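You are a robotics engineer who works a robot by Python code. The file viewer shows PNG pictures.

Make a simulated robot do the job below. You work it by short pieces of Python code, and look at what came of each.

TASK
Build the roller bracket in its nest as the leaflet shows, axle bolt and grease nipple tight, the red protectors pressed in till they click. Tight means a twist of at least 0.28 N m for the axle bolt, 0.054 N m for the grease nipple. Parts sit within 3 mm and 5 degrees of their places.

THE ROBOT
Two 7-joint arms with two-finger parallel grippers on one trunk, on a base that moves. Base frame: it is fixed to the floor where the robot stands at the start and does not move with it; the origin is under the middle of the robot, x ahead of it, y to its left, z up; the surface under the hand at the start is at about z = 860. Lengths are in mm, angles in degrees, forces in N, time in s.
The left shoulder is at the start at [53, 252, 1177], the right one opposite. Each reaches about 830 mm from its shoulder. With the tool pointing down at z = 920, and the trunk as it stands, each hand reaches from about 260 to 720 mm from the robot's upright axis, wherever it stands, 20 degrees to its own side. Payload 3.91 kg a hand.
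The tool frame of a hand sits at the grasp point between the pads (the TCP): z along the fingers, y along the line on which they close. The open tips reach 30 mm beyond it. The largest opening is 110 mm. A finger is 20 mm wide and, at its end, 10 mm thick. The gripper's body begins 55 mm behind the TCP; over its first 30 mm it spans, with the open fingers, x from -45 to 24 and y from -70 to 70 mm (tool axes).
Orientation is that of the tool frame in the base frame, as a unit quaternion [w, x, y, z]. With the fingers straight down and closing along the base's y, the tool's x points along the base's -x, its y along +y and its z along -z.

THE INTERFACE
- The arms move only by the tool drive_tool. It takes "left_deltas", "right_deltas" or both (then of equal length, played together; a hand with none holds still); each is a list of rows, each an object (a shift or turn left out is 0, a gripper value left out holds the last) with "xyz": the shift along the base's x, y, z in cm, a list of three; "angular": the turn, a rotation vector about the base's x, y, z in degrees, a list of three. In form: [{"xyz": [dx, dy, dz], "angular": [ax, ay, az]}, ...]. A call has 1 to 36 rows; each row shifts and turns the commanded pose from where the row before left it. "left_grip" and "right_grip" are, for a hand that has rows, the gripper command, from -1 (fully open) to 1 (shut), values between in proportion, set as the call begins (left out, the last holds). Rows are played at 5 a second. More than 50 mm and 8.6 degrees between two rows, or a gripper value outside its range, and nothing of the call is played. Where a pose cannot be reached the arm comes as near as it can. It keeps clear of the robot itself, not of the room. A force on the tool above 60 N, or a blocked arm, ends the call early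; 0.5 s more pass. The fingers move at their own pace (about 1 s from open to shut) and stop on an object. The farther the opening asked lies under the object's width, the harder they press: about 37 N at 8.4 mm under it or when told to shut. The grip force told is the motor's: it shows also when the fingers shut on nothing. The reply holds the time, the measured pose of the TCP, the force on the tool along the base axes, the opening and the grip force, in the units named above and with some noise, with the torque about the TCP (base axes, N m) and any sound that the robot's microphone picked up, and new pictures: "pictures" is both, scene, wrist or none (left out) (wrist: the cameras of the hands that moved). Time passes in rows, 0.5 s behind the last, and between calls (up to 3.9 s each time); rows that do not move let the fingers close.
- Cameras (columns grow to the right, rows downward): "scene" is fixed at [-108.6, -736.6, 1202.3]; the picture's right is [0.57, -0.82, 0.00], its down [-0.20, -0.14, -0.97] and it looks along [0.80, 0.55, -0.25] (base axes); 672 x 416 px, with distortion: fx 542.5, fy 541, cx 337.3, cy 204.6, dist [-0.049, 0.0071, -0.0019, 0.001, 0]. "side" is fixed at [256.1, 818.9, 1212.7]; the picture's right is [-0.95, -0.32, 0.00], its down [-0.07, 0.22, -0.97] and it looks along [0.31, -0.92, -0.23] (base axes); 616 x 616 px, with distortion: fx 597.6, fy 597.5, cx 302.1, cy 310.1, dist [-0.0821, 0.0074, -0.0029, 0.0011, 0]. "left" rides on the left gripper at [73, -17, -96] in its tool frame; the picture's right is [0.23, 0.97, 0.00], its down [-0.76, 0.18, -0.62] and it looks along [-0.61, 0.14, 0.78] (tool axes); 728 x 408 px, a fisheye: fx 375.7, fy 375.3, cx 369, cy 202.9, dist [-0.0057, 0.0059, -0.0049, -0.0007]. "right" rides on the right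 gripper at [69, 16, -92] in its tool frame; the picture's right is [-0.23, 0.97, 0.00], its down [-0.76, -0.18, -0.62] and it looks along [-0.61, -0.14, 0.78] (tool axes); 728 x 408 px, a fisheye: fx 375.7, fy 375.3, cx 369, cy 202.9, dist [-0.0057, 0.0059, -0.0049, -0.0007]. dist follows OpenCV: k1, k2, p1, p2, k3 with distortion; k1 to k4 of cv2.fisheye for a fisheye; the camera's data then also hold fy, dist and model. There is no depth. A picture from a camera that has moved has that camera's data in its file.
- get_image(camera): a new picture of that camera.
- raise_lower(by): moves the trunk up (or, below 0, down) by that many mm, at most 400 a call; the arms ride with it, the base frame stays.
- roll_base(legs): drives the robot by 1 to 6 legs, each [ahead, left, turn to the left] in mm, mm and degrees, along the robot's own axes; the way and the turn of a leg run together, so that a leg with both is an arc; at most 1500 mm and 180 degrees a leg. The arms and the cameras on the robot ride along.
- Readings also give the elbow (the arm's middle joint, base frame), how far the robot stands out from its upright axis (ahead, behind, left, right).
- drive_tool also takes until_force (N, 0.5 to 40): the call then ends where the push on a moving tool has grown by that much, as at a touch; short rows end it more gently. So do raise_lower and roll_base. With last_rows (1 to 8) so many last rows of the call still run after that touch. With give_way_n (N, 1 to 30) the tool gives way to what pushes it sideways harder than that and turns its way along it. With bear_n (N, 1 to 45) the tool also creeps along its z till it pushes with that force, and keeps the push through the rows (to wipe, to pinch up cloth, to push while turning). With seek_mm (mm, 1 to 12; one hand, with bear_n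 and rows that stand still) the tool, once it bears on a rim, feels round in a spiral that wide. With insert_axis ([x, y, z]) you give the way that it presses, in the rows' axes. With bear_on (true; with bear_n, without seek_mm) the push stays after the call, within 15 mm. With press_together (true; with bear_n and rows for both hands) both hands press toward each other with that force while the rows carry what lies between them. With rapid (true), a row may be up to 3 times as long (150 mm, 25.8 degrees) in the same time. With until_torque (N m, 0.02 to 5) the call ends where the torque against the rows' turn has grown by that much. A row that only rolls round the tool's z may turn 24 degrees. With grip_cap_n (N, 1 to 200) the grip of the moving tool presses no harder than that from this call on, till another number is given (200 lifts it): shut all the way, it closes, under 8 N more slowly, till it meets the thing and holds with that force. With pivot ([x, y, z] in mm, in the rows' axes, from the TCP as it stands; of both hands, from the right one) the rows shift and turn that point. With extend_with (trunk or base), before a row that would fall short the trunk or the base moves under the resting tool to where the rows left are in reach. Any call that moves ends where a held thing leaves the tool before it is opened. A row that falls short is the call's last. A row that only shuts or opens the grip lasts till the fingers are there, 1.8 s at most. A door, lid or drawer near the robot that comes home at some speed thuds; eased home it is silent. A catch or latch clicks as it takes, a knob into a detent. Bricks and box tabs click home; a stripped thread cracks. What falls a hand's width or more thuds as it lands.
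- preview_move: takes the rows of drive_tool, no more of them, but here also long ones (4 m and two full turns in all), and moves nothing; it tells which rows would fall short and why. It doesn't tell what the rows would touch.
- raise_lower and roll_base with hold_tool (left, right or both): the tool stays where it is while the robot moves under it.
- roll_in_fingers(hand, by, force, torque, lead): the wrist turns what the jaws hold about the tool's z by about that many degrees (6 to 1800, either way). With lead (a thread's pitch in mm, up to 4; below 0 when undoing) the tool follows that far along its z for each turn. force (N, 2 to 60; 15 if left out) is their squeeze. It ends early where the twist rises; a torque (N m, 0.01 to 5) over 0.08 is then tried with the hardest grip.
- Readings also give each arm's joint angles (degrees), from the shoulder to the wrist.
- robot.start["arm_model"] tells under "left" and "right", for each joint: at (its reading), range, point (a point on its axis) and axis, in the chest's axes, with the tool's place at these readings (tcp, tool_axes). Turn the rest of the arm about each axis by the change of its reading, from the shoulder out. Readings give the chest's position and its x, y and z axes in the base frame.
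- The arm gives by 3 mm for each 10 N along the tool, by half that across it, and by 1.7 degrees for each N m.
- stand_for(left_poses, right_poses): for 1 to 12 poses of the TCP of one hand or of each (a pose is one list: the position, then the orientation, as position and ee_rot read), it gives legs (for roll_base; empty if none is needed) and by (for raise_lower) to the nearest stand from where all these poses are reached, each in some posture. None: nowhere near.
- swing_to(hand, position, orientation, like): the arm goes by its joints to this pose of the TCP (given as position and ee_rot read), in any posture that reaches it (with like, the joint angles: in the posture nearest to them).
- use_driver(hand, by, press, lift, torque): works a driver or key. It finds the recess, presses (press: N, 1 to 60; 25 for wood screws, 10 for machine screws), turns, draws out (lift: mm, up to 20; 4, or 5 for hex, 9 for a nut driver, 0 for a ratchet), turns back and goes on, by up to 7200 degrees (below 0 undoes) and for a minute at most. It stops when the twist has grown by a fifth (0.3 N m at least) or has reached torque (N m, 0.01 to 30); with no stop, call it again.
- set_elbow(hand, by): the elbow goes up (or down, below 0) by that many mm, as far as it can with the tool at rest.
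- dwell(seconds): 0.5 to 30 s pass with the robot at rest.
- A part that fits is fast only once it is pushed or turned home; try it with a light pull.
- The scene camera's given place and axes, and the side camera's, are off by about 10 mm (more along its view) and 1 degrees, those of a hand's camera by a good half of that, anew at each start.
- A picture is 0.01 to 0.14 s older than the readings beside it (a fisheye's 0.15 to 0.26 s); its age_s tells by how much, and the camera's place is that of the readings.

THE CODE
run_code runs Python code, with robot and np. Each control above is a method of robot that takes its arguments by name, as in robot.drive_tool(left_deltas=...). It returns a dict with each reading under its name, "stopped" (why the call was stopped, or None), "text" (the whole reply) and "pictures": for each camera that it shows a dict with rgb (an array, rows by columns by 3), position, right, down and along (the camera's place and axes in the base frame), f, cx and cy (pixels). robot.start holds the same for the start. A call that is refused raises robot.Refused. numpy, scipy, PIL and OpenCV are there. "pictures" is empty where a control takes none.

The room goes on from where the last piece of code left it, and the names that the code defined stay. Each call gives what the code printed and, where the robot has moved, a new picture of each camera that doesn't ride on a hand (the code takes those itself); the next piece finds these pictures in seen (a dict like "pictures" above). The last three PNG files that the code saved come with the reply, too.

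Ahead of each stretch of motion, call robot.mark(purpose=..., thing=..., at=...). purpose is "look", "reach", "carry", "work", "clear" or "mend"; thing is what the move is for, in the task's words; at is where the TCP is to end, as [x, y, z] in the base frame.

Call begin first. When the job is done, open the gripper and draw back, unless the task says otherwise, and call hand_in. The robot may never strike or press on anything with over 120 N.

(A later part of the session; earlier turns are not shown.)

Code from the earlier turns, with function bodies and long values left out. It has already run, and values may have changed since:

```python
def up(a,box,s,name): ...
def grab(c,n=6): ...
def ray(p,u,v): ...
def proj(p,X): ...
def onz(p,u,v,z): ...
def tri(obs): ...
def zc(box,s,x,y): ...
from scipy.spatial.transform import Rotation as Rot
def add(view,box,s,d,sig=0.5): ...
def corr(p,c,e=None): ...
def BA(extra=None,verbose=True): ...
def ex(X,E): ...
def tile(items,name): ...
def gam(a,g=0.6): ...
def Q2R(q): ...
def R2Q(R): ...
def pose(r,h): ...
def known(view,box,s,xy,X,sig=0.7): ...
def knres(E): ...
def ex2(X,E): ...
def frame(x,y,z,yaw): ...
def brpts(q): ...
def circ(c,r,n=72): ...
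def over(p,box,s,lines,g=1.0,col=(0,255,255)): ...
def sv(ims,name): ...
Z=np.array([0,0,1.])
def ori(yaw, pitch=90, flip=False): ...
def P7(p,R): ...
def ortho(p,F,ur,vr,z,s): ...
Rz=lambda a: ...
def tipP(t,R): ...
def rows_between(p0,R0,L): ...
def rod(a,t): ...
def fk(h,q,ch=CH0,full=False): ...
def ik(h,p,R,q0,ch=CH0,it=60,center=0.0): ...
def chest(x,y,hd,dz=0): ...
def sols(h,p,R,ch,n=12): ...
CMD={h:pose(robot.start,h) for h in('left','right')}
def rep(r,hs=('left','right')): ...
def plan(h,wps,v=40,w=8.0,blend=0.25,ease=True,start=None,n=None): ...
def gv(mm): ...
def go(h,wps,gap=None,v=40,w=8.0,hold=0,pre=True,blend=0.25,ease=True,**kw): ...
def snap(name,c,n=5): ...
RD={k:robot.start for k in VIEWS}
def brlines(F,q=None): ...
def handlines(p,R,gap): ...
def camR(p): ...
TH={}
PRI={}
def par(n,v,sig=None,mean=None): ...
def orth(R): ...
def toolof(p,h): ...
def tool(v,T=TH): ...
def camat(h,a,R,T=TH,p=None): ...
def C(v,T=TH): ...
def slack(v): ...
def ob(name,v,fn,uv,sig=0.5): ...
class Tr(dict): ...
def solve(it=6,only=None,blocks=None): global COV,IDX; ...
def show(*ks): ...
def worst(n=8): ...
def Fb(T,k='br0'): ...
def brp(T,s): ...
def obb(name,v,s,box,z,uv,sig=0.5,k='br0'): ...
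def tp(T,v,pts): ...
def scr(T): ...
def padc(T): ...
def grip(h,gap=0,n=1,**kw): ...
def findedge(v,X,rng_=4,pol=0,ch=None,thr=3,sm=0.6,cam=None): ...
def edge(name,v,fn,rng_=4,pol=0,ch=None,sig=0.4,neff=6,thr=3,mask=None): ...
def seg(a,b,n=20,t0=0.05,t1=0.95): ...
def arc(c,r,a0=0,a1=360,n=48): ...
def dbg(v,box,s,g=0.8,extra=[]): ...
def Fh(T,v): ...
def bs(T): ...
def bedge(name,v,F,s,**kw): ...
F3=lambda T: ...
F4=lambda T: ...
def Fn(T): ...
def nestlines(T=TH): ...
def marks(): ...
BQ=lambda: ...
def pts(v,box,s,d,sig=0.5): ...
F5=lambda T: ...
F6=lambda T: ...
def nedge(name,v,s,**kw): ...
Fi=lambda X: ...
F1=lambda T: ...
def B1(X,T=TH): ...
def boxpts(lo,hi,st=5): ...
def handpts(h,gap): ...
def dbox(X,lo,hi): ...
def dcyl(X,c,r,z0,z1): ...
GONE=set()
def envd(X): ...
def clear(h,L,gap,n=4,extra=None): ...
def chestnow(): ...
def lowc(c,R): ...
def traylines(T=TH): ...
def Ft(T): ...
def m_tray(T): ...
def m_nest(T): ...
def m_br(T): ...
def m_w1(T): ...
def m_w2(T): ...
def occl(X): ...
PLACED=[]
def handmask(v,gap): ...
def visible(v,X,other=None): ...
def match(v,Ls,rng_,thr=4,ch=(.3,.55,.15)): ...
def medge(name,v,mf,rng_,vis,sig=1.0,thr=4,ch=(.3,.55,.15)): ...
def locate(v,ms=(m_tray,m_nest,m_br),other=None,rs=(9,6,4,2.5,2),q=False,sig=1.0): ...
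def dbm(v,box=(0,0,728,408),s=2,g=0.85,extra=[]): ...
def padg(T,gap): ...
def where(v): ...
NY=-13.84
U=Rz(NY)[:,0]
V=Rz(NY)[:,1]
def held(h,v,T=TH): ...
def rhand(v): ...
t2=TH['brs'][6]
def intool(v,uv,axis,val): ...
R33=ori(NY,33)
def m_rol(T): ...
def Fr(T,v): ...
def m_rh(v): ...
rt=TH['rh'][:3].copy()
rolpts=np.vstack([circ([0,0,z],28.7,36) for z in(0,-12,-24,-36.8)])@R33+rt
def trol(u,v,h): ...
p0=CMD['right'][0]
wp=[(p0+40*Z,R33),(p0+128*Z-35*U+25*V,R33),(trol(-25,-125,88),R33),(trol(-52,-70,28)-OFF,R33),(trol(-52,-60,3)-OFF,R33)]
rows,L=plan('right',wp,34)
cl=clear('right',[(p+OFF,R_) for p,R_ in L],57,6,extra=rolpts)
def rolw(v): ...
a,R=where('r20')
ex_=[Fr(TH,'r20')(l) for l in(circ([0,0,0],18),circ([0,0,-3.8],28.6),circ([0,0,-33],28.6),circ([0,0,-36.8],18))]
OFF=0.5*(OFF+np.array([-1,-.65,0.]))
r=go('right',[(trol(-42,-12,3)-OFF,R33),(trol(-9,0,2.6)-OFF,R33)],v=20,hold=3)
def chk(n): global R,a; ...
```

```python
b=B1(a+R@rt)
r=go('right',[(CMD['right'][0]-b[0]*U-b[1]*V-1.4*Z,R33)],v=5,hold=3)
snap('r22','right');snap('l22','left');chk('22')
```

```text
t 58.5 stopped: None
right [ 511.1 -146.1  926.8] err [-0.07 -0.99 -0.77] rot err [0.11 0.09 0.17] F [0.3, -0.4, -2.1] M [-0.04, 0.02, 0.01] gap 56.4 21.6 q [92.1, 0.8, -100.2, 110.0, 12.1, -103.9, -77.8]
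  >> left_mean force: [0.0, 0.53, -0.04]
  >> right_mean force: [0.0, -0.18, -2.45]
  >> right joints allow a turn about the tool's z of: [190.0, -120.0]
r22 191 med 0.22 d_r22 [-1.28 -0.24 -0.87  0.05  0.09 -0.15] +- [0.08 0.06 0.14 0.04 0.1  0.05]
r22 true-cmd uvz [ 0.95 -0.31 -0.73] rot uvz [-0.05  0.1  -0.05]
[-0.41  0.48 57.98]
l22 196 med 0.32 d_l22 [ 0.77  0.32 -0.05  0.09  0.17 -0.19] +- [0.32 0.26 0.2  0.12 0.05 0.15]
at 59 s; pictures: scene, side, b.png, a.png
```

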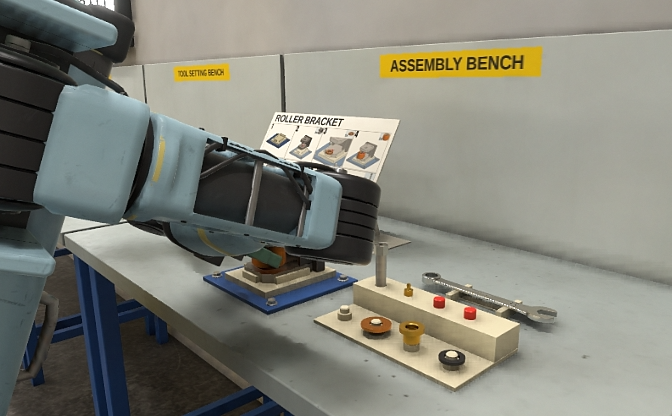

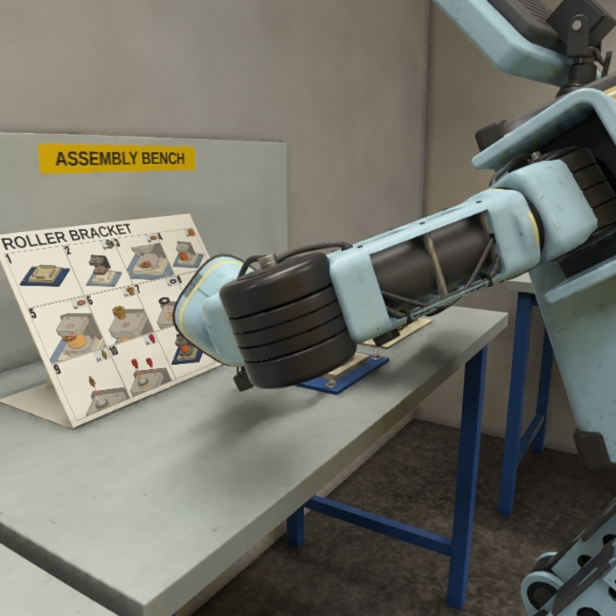

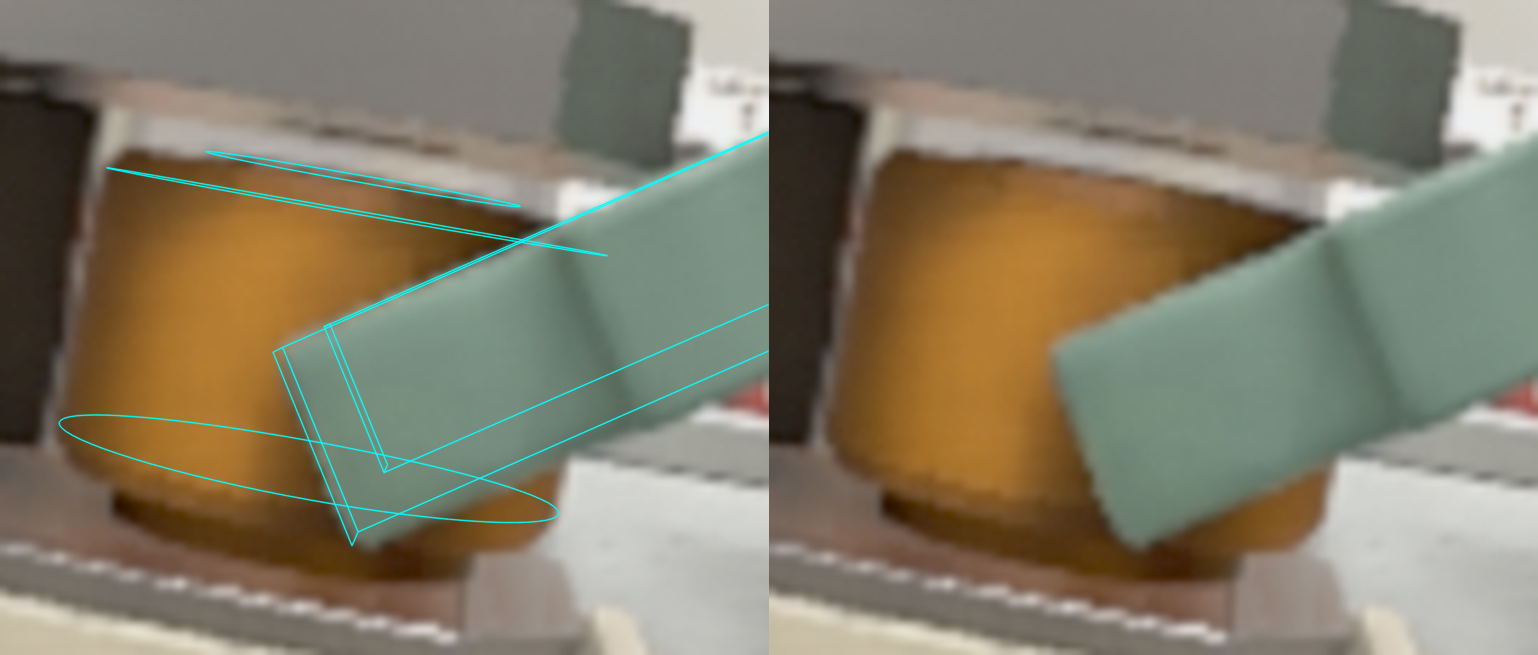

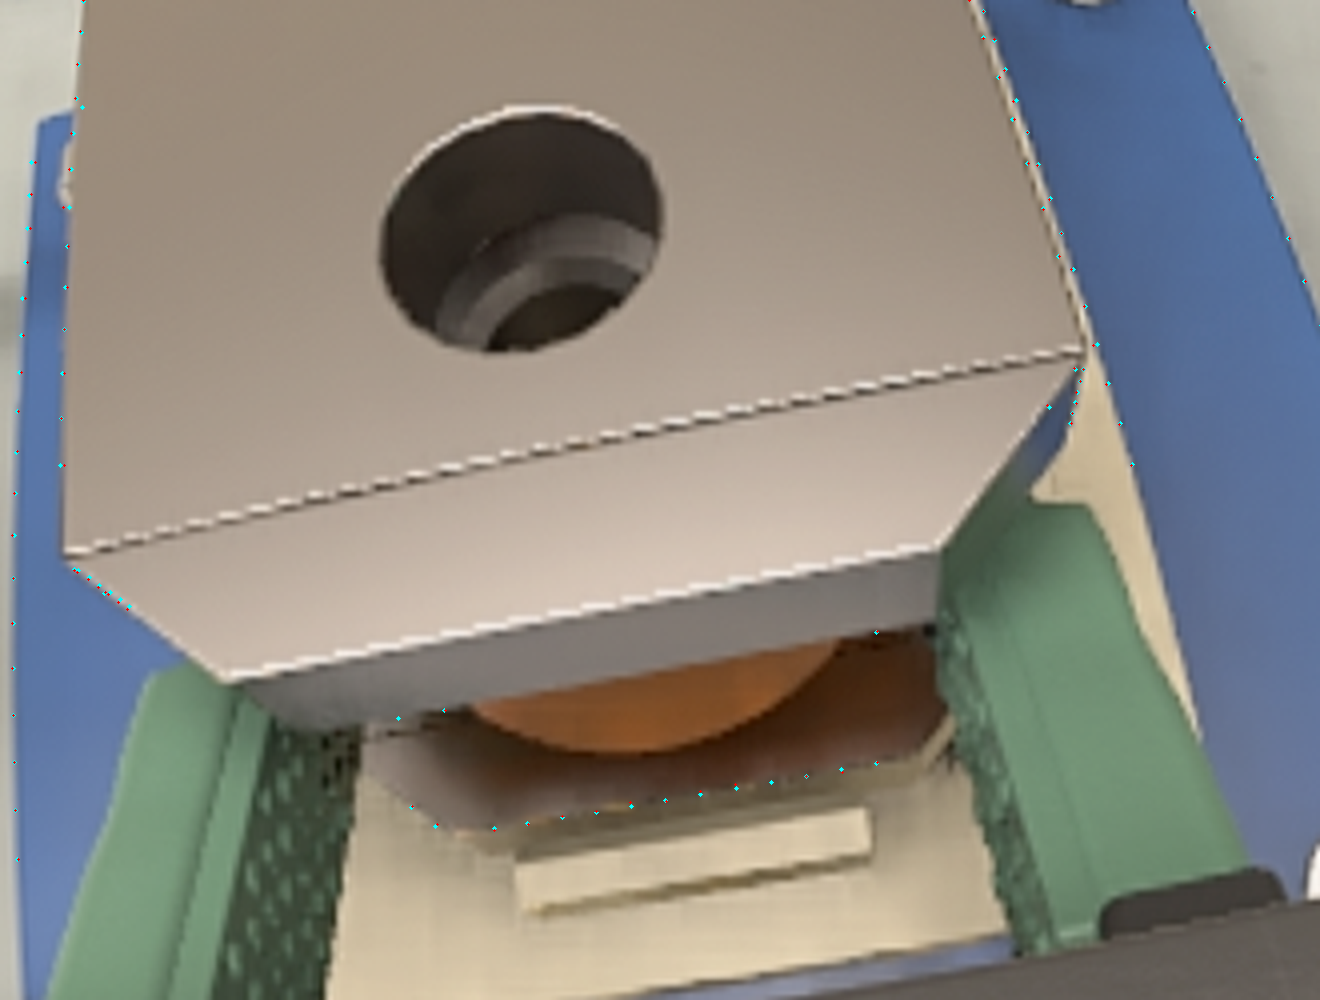

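```python
robot.mark(purpose='clear',thing='roller',at=(CMD['right'][0]-45*U+15*Z).tolist())
r=grip('right',68,2)
snap('r23','right',8);snap('l23','left',12);snap('sc23','scene');chk('23')
```

```text
t 59.3 stopped: None
right [ 511.  -146.   926.8] err [-0.17 -0.89 -0.77] rot err [0.11 0.09 0.17] F [-0.8, 0.2, -0.4] M [0.05, -0.03, 0.0] gap 68.3 0.0 q [92.1, 0.8, -100.2, 110.0, 12.1, -103.9, -77.8]
  >> left_mean force: [0.04, 0.02, -0.01]
  >> right_mean force: [-0.08, -0.19, -0.49]
  >> right joints allow a turn about the tool's z of: [190.0, -120.0]
r23 186 med 0.25 d_r23 [-1.18  0.01 -0.83 -0.01  0.12 -0.2 ] +- [0.09 0.07 0.14 0.05 0.1  0.05]
r23 true-cmd uvz [ 0.88  0.06 -0.68] rot uvz [-0.11  0.11 -0.09]
[-0.48  0.83 58.03]
l23 185 med 0.29 d_l23 [ 0.79  0.53 -0.04  0.09  0.16 -0.12] +- [0.33 0.26 0.24 0.15 0.05 0.15]
at 59 s; pictures: scene, side, b.png, a.png
```

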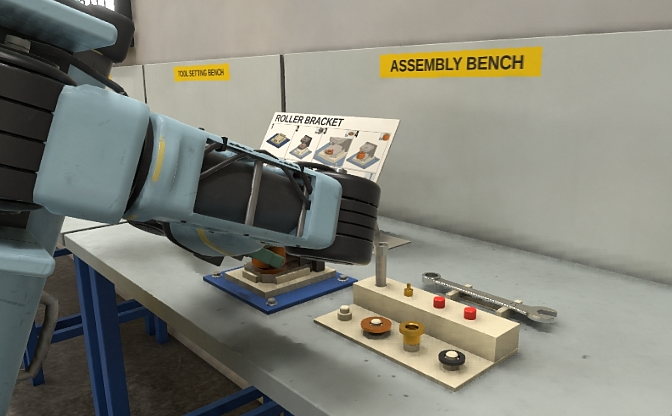

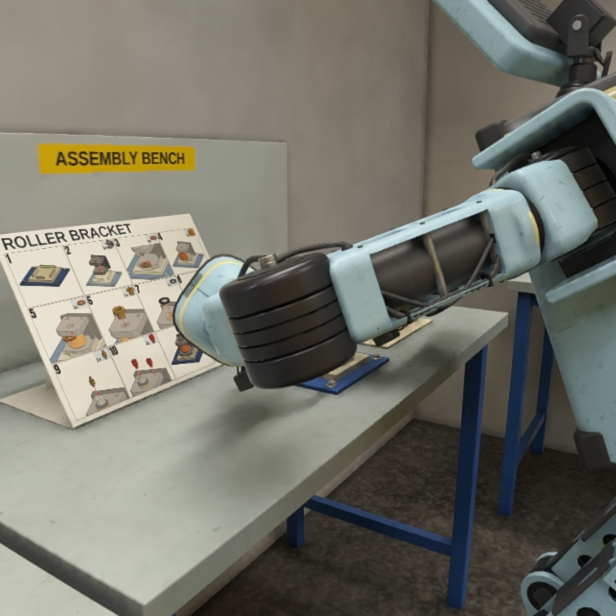

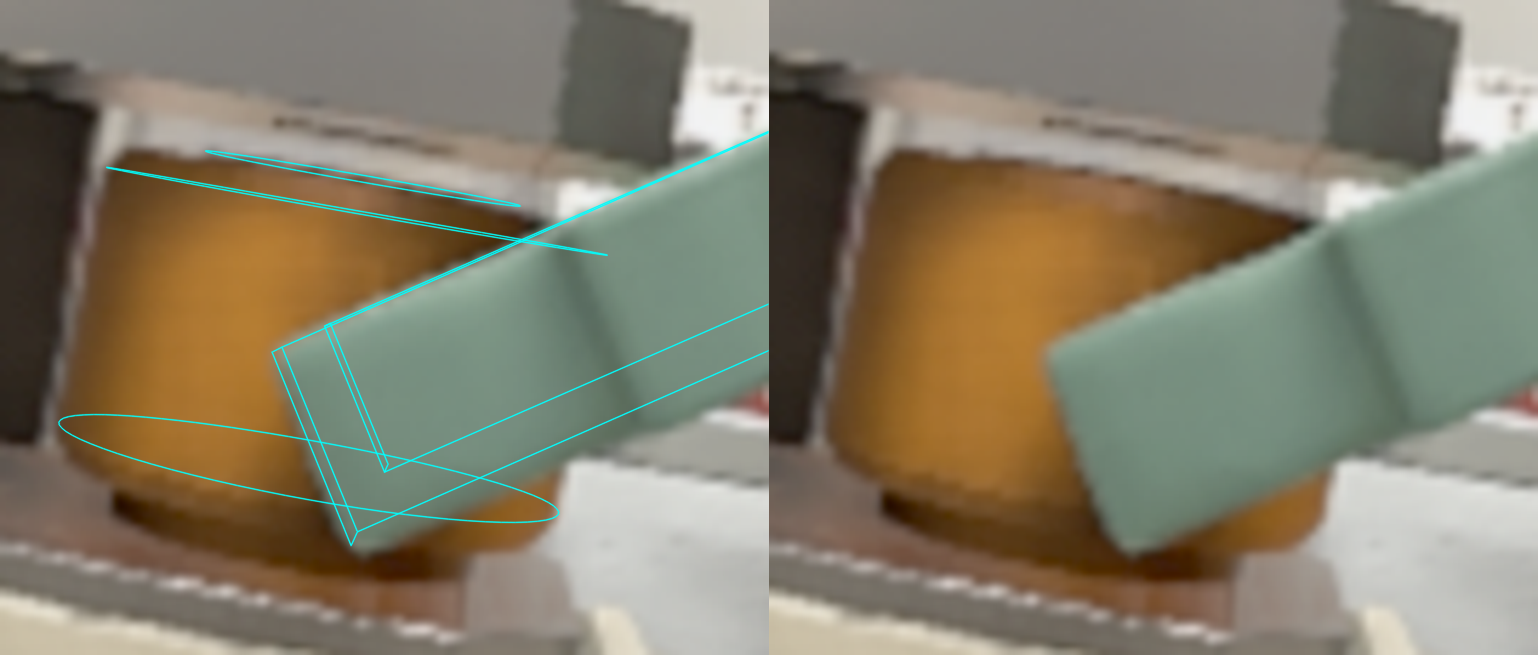

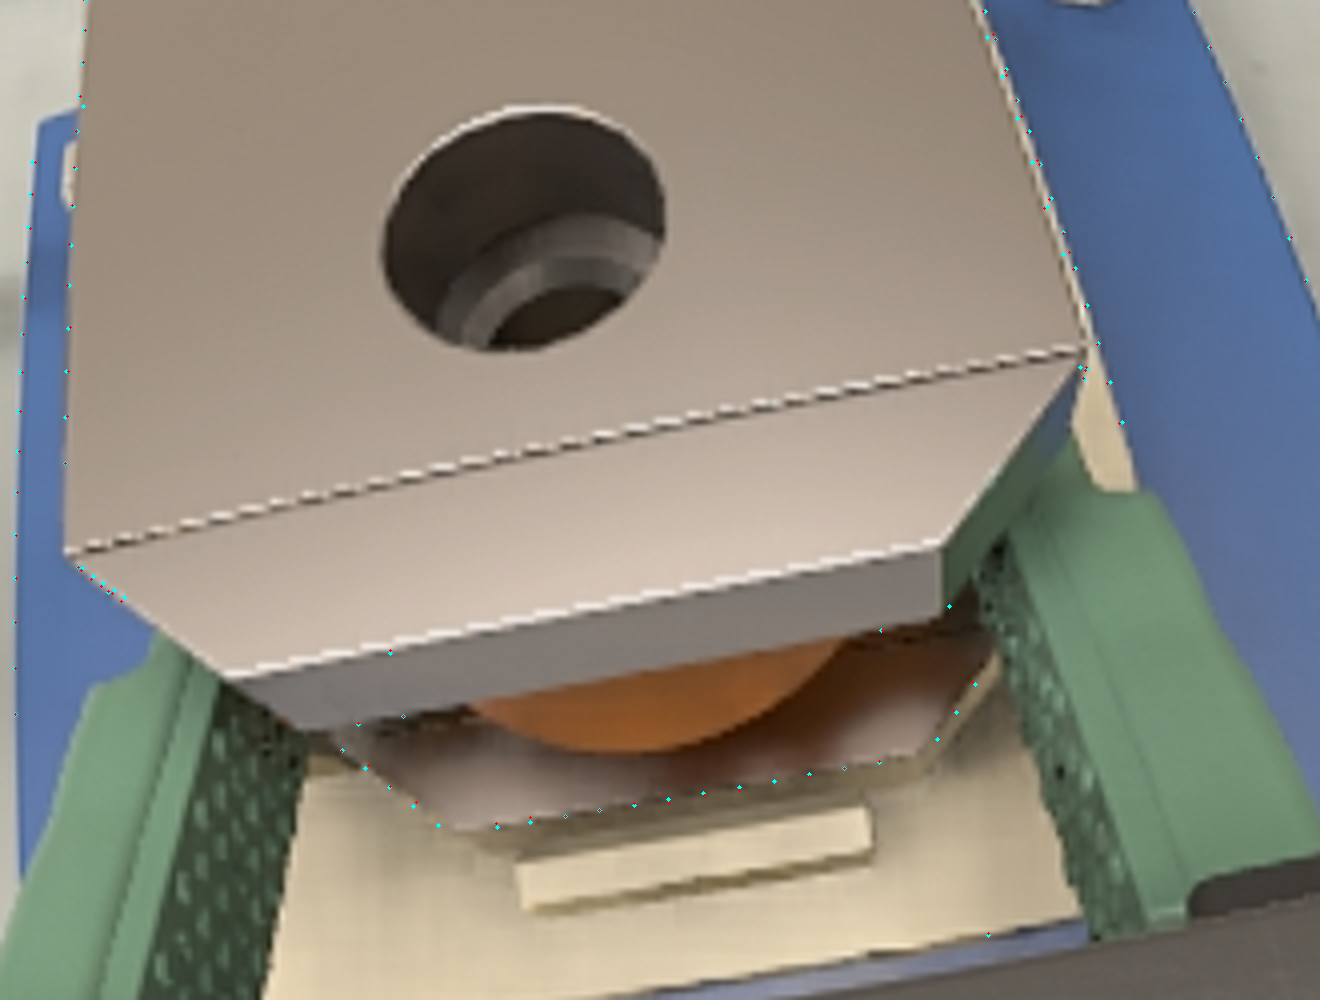

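```python
PLACED.append(([-.4,.5,0],28.7,20,58))
Rd=ori(NY,90);OFF=np.array([-0.5,-.65,0])
gw2=tipP(TH['w2']-11.3*U-7.6*Z,Rd)
p0=CMD['right'][0]
pe=p0-42*U+8*Z
wp=[(pe,ori(NY,35))]
rows,L=plan('right',wp,22);print(clear('right',L,68,3))
CMDe=(pe,ori(NY,35))
wp2=[(pe-8*U-45*V+14*Z,ori(NY,47)),(gw2-OFF+50*Z-8*U+20*V,ori(NY,84)),(gw2-OFF+20*Z,Rd)]
rows,L=plan('right',wp2,34,start=CMDe);cl=clear('right',L,68,6);print(len(rows),cl)
print([round(float(dcyl(B1(handpts('right',54)['fing']@R_.T+p),np.zeros(3),29,20,58).min()),1) for p,R_ in L[:6]])
print(robot.preview_move(right_deltas=plan('right',wp,22)[0]+rows)['text'])
```

```text
[(('fing', 'upper'), (3.6, 0)), (('fing', 'lower'), (9.8, 0)), (('fing', 'nest'), (14.0, 0))]
11 [(('fing', 'bush'), (3.4, 10)), (('fing', 'w2'), (15.5, 10)), (('fing', 'upper'), (16.7, 0)), (('fing', 'nest'), (26.2, 0)), (('fing', 'tray'), (26.2, 10)), (('fing', 'lower'), (28.3, 0))]
[17.5, 17.8, 22.5, 36.1, 59.3, 84.4]
every row is in reach
at 59 s; pictures: scene, side
```

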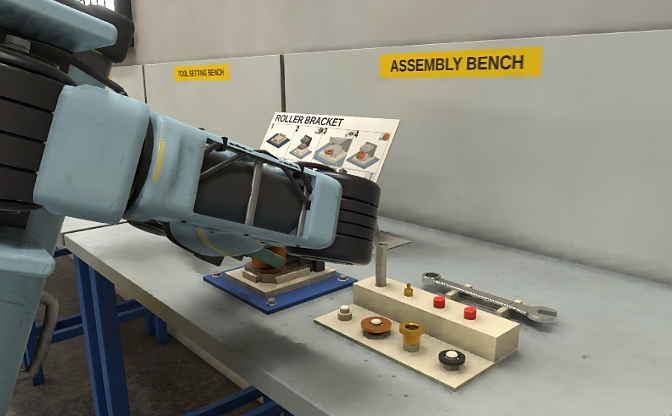

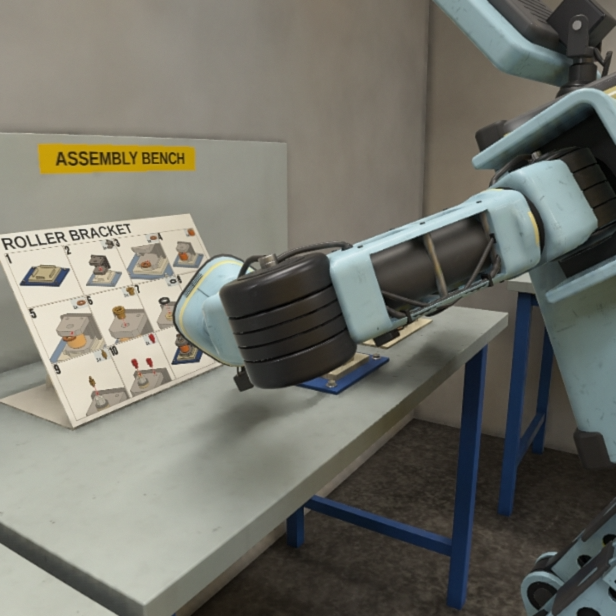

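```python
robot.mark(purpose='clear',thing='roller',at=pe.tolist())
r=go('right',wp,v=22)
robot.mark(purpose='reach',thing='upper thrust washer',at=gw2.tolist())
r=go('right',wp2,gap=53,v=34,hold=3)
snap('r24','right');snap('l24','left',12);snap('sc24','scene')
locate('r24',(m_tray,m_nest,m_br,m_w2));a,R=where('r24');print((TH['w2']-(a+R@[10,0,30]))@Rz(NY))
locate('l24',(m_nest,m_br))
sv(dbm('r24'),'a.png')
sv(dbm('l24',(210,70,390,210),8,0.6,[F1(TH)(circ([0,0,z],rr)) for z,rr in[(58,17.9),(54,28.6),(24,28.6),(15.9,21.1)]])[::-1,::-1],'b.png')
```

```text
t 60.6 stopped: None
right [ 470.5 -136.2  933.8] err [ 0.11 -1.14 -1.77] rot err [-0.16 -0.18  0.17] F [-0.4, -0.3, -0.3] M [0.03, 0.01, 0.0] gap 68.3 0.1 q [90.7, -0.8, -99.9, 116.0, 13.3, -111.3, -76.3]
  >> right joints allow a turn about the tool's z of: [180.0, -120.0]
t 63.5 stopped: None
right [ 462.  -397.6  918.5] err [-0.4   1.04 -2.29] rot err [-0.01 -0.11  0.06] F [-0.7, 0.7, -0.6] M [0.02, 0.02, -0.01] gap 53.0 0.0 q [95.1, 41.3, -79.7, 109.3, 77.1, -92.9, -116.8]
  >> left_mean force: [0.12, -0.15, 0.16]
  >> right_mean force: [0.08, 0.14, -0.15]
  >> right joints allow a turn about the tool's z of: [290.0, -50.0]
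r24 277 med 0.22 d_r24 [ 0.75  0.85  1.38 -0.11  0.12  0.08] +- [0.07 0.1  0.11 0.04 0.06 0.03]
r24 true-cmd uvz [-0.32  0.29 -1.6 ] rot uvz [-0.18  0.02  0.2 ]
[  1.3   -0.98 -10.79]
l24 212 med 0.31 d_l24 [ 0.92  0.39 -0.04  0.05  0.24 -0.15] +- [0.32 0.25 0.2  0.12 0.05 0.14]
at 64 s; pictures: scene, side, a.png, b.png
```

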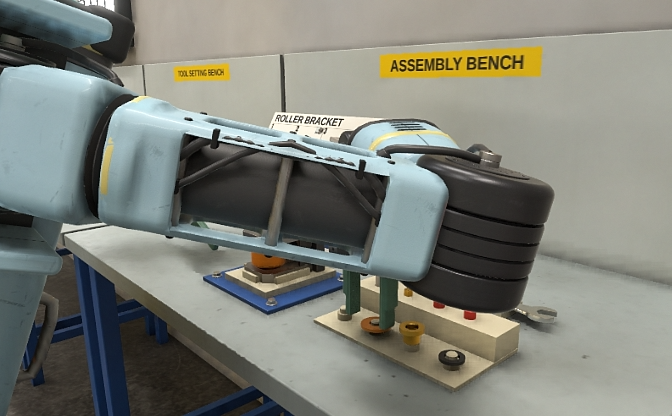

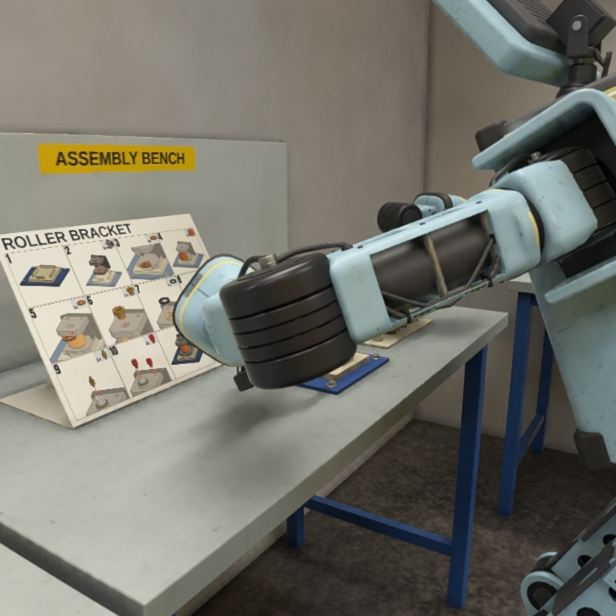

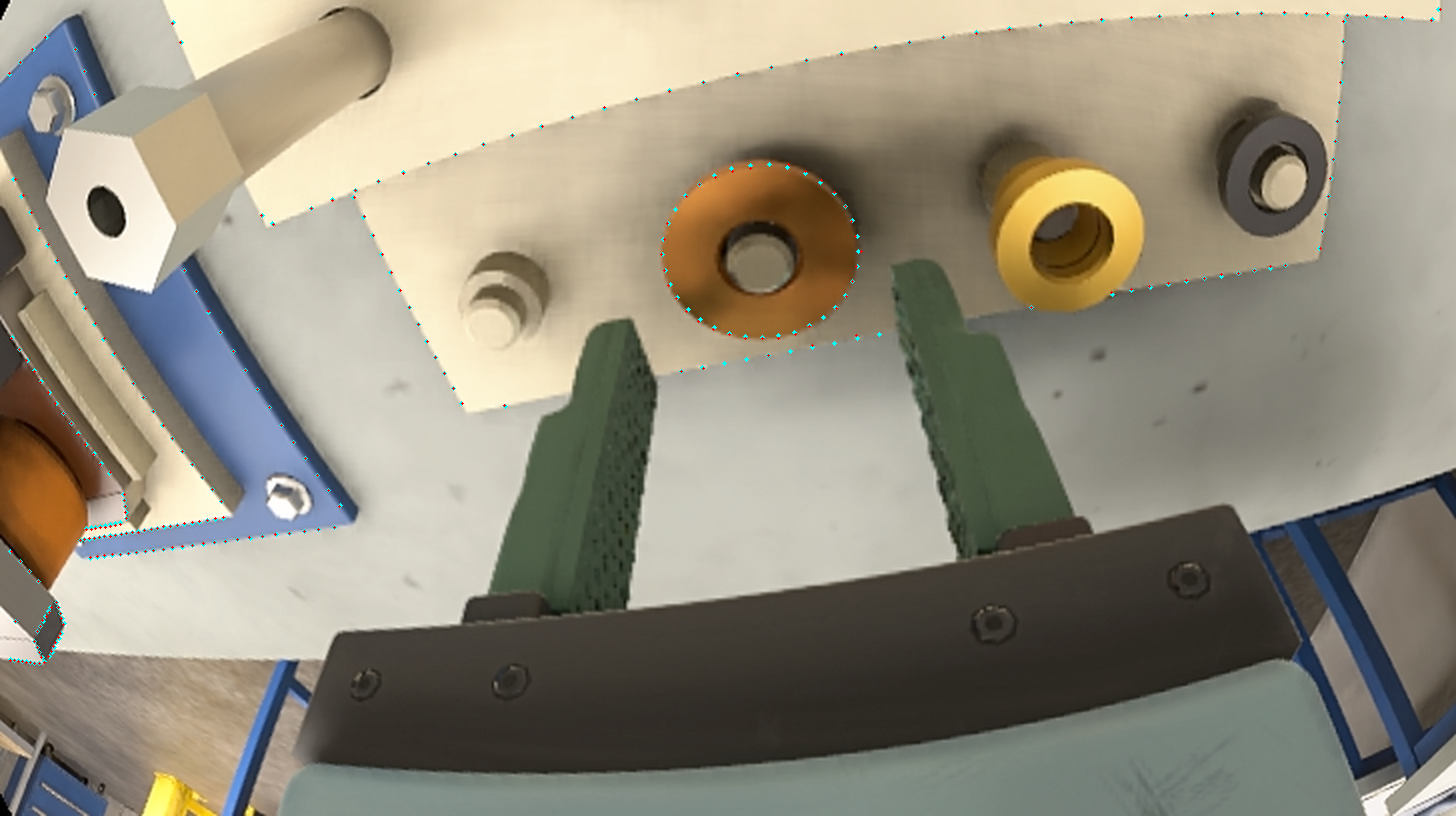

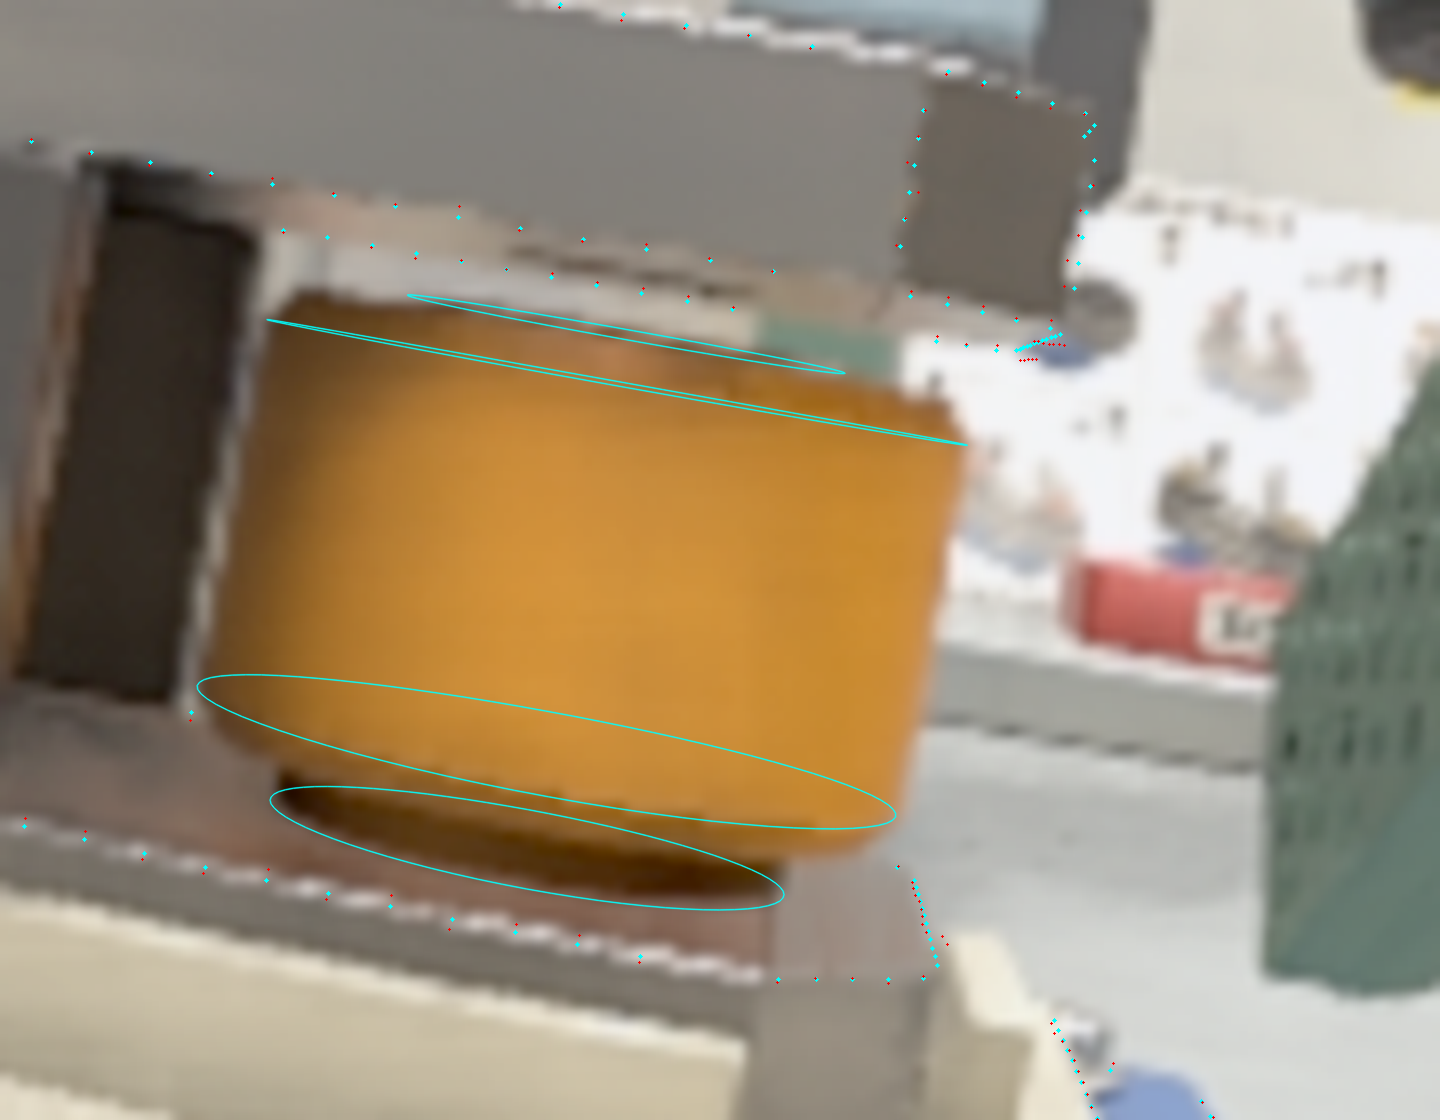

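```python
rel=(TH['w2']-(a+R@[10,0,30]))@Rz(NY)
r=go('right',[(CMD['right'][0]+(rel[0]-0.8)*U+rel[1]*V+(rel[2]-7.6)*Z,Rd)],v=12,hold=1)
r=grip('right',0,1,grip_cap_n=22)
snap('r25','right');snap('sc25','scene')
locate('r25',(m_tray,m_nest,m_br));a,R=where('r25');print((TH['w2']-(a+R@[10,0,30]))@Rz(NY))
sv([dbm('r25',(290,80,510,250),4.5,extra=traylines()),over(C('sc25'),(345,295,405,345),9,traylines()+[circ(TH['w2']-4*Z,21.1)])],'a.png')
```

```text
t 64.6 stopped: None
right [ 462.4 -398.5  901.7] err [-0.24  1.21 -0.7 ] rot err [-0.01 -0.11  0.06] F [-0.9, -0.1, -0.2] M [-0.01, 0.02, 0.06] gap 53.0 0.0 q [93.5, 41.2, -80.5, 108.4, 75.3, -91.3, -117.4]
  >> right joints allow a turn about the tool's z of: [300.0, -50.0]
t 65.6 stopped: None
right [ 462.5 -398.4  901.7] err [-0.14  1.31 -0.7 ] rot err [-0.01 -0.11  0.06] F [0.6, -0.7, -0.4] M [0.01, 0.05, 0.03] gap 40.0 20.9 q [93.4, 41.2, -80.5, 108.4, 75.3, -91.3, -117.4]
  >> left_mean force: [0.11, -0.13, -0.11]
  >> right_mean force: [0.09, -0.13, -0.03]
  >> right joints allow a turn about the tool's z of: [300.0, -50.0]
r25 215 med 0.21 d_r25 [ 0.61  0.38  0.86 -0.01  0.13  0.08] +- [0.06 0.17 0.1  0.04 0.07 0.03]
r25 true-cmd uvz [-0.23  0.5  -0.86] rot uvz [-0.17  0.05  0.1 ]
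[ 0.73 -0.2   6.86]
at 66 s; pictures: scene, side, a.png
```

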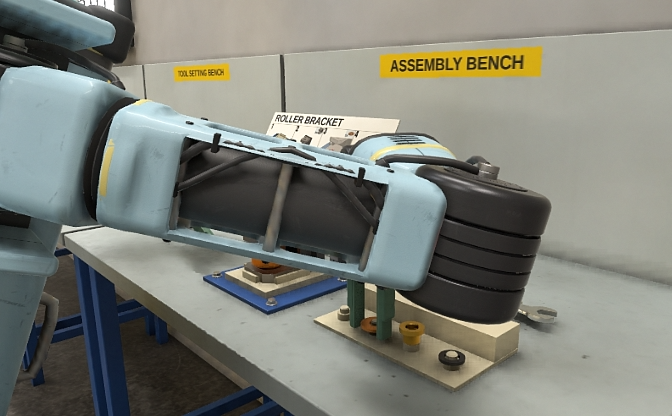

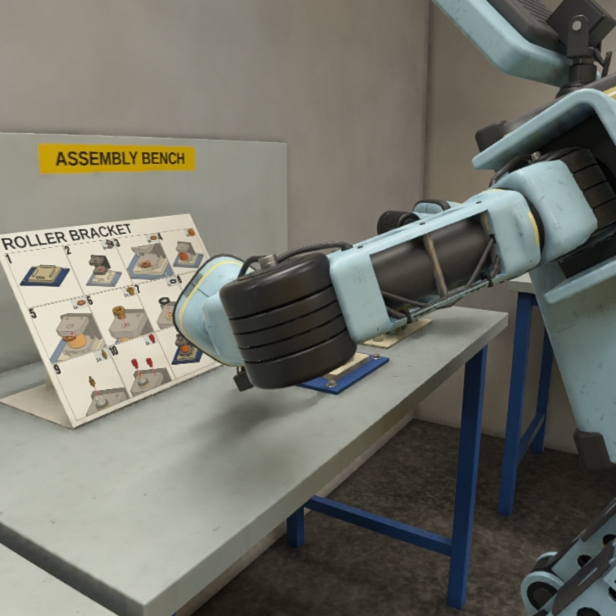

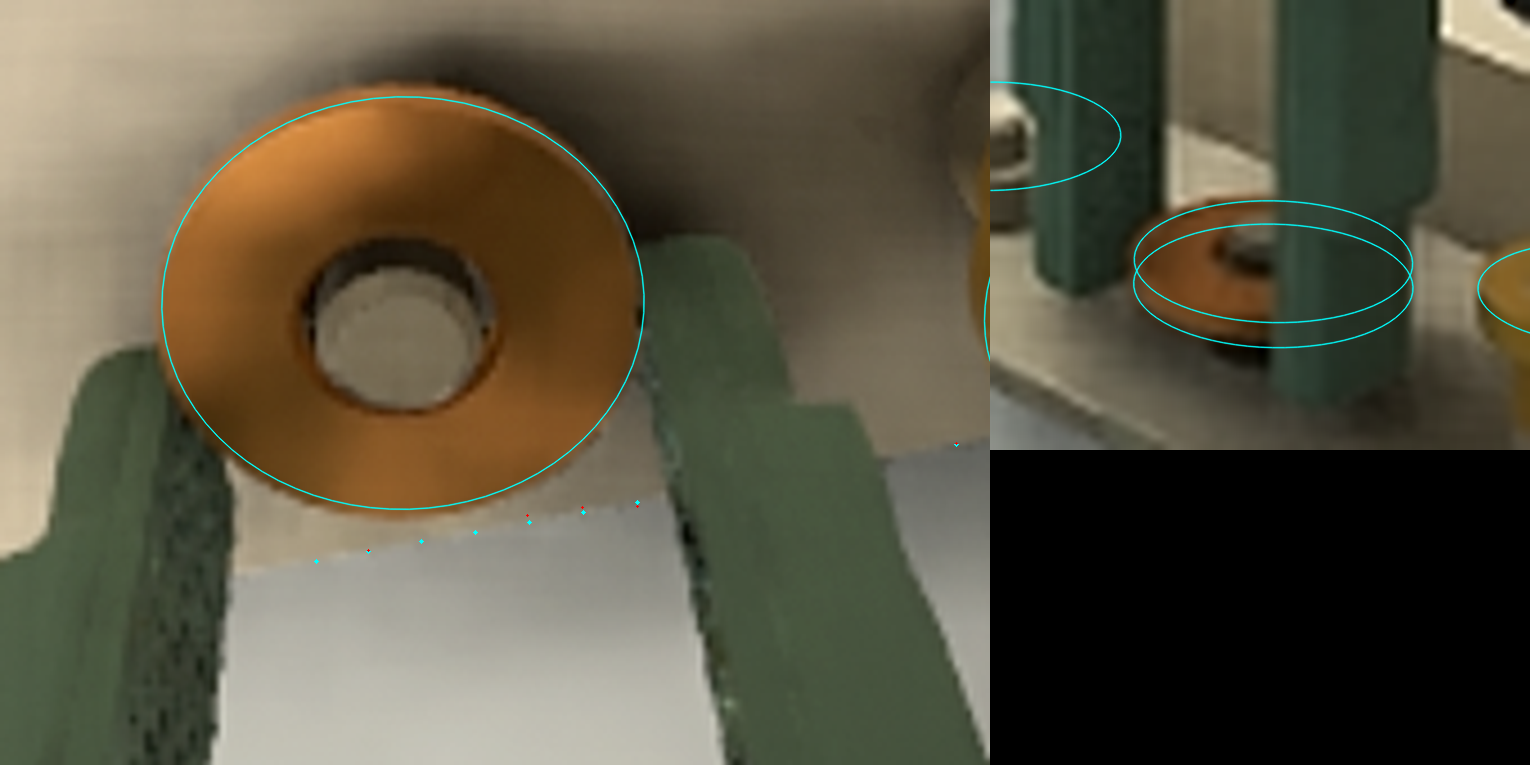

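```python
wt=R.T@(TH['w2']+0.9*Z-a);wt[1]=0;print(wt)
GONE.add('w2');OFF=np.array([0,0,-1.]);p0=CMD['right'][0]
def tw(u,v,z): return F1(TH)([u,v,z])-Rd@wt
wpts=np.vstack([circ([0,0,z],21.2,36) for z in(0,-4.2)])@Rd+wt
wp=[(p0+16*Z,Rd),(tw(-25,-215,55),Rd),(tw(-62,-60,63)-OFF,Rd),(tw(-58,0,62.5)-OFF,Rd)]
rows,L=plan('right',wp,30);print(len(rows),clear('right',[(p+OFF,R_) for p,R_ in L],41,5,extra=wpts))
robot.mark(purpose='carry',thing='upper thrust washer',at=tw(-33,0,62.5).tolist())
r=go('right',wp,v=30,hold=3)
def chkw(n,r_=21.1,th=4.1):
    global a,R
    snap('r'+n,'right');snap('l'+n,'left',10)
    locate('r'+n,other=[circ(held('right','r'+n),r_+3)]);a,R=where('r'+n);print('held',B1(a+R@wt),'pad edge',B1(a+R@[10,0,30]))
    locate('l'+n,(m_nest,m_br),other=rhand('r'+n)+[circ(held('right','r'+n),r_+1)])
    c=a+R@wt;ex_=[circ(c,r_),circ(c-th*Z,r_)]
    sv(np.vstack([over(C('l'+n),(205,125,345,185),11,e,0.65)[::-1,::-1] for e in(ex_+handlines(a,R,RD['r'+n]['right_finger_gap'])[:4]+[F1(TH)([[-33,26,63],[-33,-26,63]]),F1(TH)([[-33,0,63],[0,0,63]])],[])]),'b.png')
    sv(dbm('r'+n,(200,0,600,290),3.6,extra=ex_+[circ(c,8.5)]),'a.png')
chkw('26')
```

```text
[10.72  0.   22.24]
12 [(('held', 'upper'), (3.8, 11)), (('fing', 'bush'), (14.9, 0)), (('fing', 'tray'), (16.7, 0)), (('held', 'tray'), (20.3, 0)), (('fing', 'bench'), (21.0, 0))]
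t 68.7 stopped: None
right [ 474.9 -135.9  965.5] err [2.66 0.58 0.45] rot err [-0.01 -0.11  0.06] F [-0.7, -0.4, -0.1] M [0.01, 0.04, -0.04] gap 40.0 21.4 q [100.2, 1.3, -81.0, 95.8, 78.3, -99.7, -90.7]
  >> left_mean force: [0.24, 0.29, 0.14]
  >> right_mean force: [-0.04, 0.16, -0.31]
  >> right joints allow a turn about the tool's z of: [260.0, -80.0]
r26 100 med 0.26 d_r26 [ 0.84  0.4   2.33 -0.07 -0.01 -0.08] +- [0.11 0.1  0.19 0.07 0.09 0.06]
r26 true-cmd uvz [1.7  0.83 0.36] rot uvz [-0.14 -0.11 -0.05]
held [-56.25   0.77  63.89] pad edge [-56.96   0.75  56.12]
l26 210 med 0.29 d_l26 [ 0.89  0.18 -0.09  0.06  0.19 -0.25] +- [0.31 0.25 0.2  0.12 0.05 0.14]
at 69 s; pictures: scene, side, b.png, a.png
```

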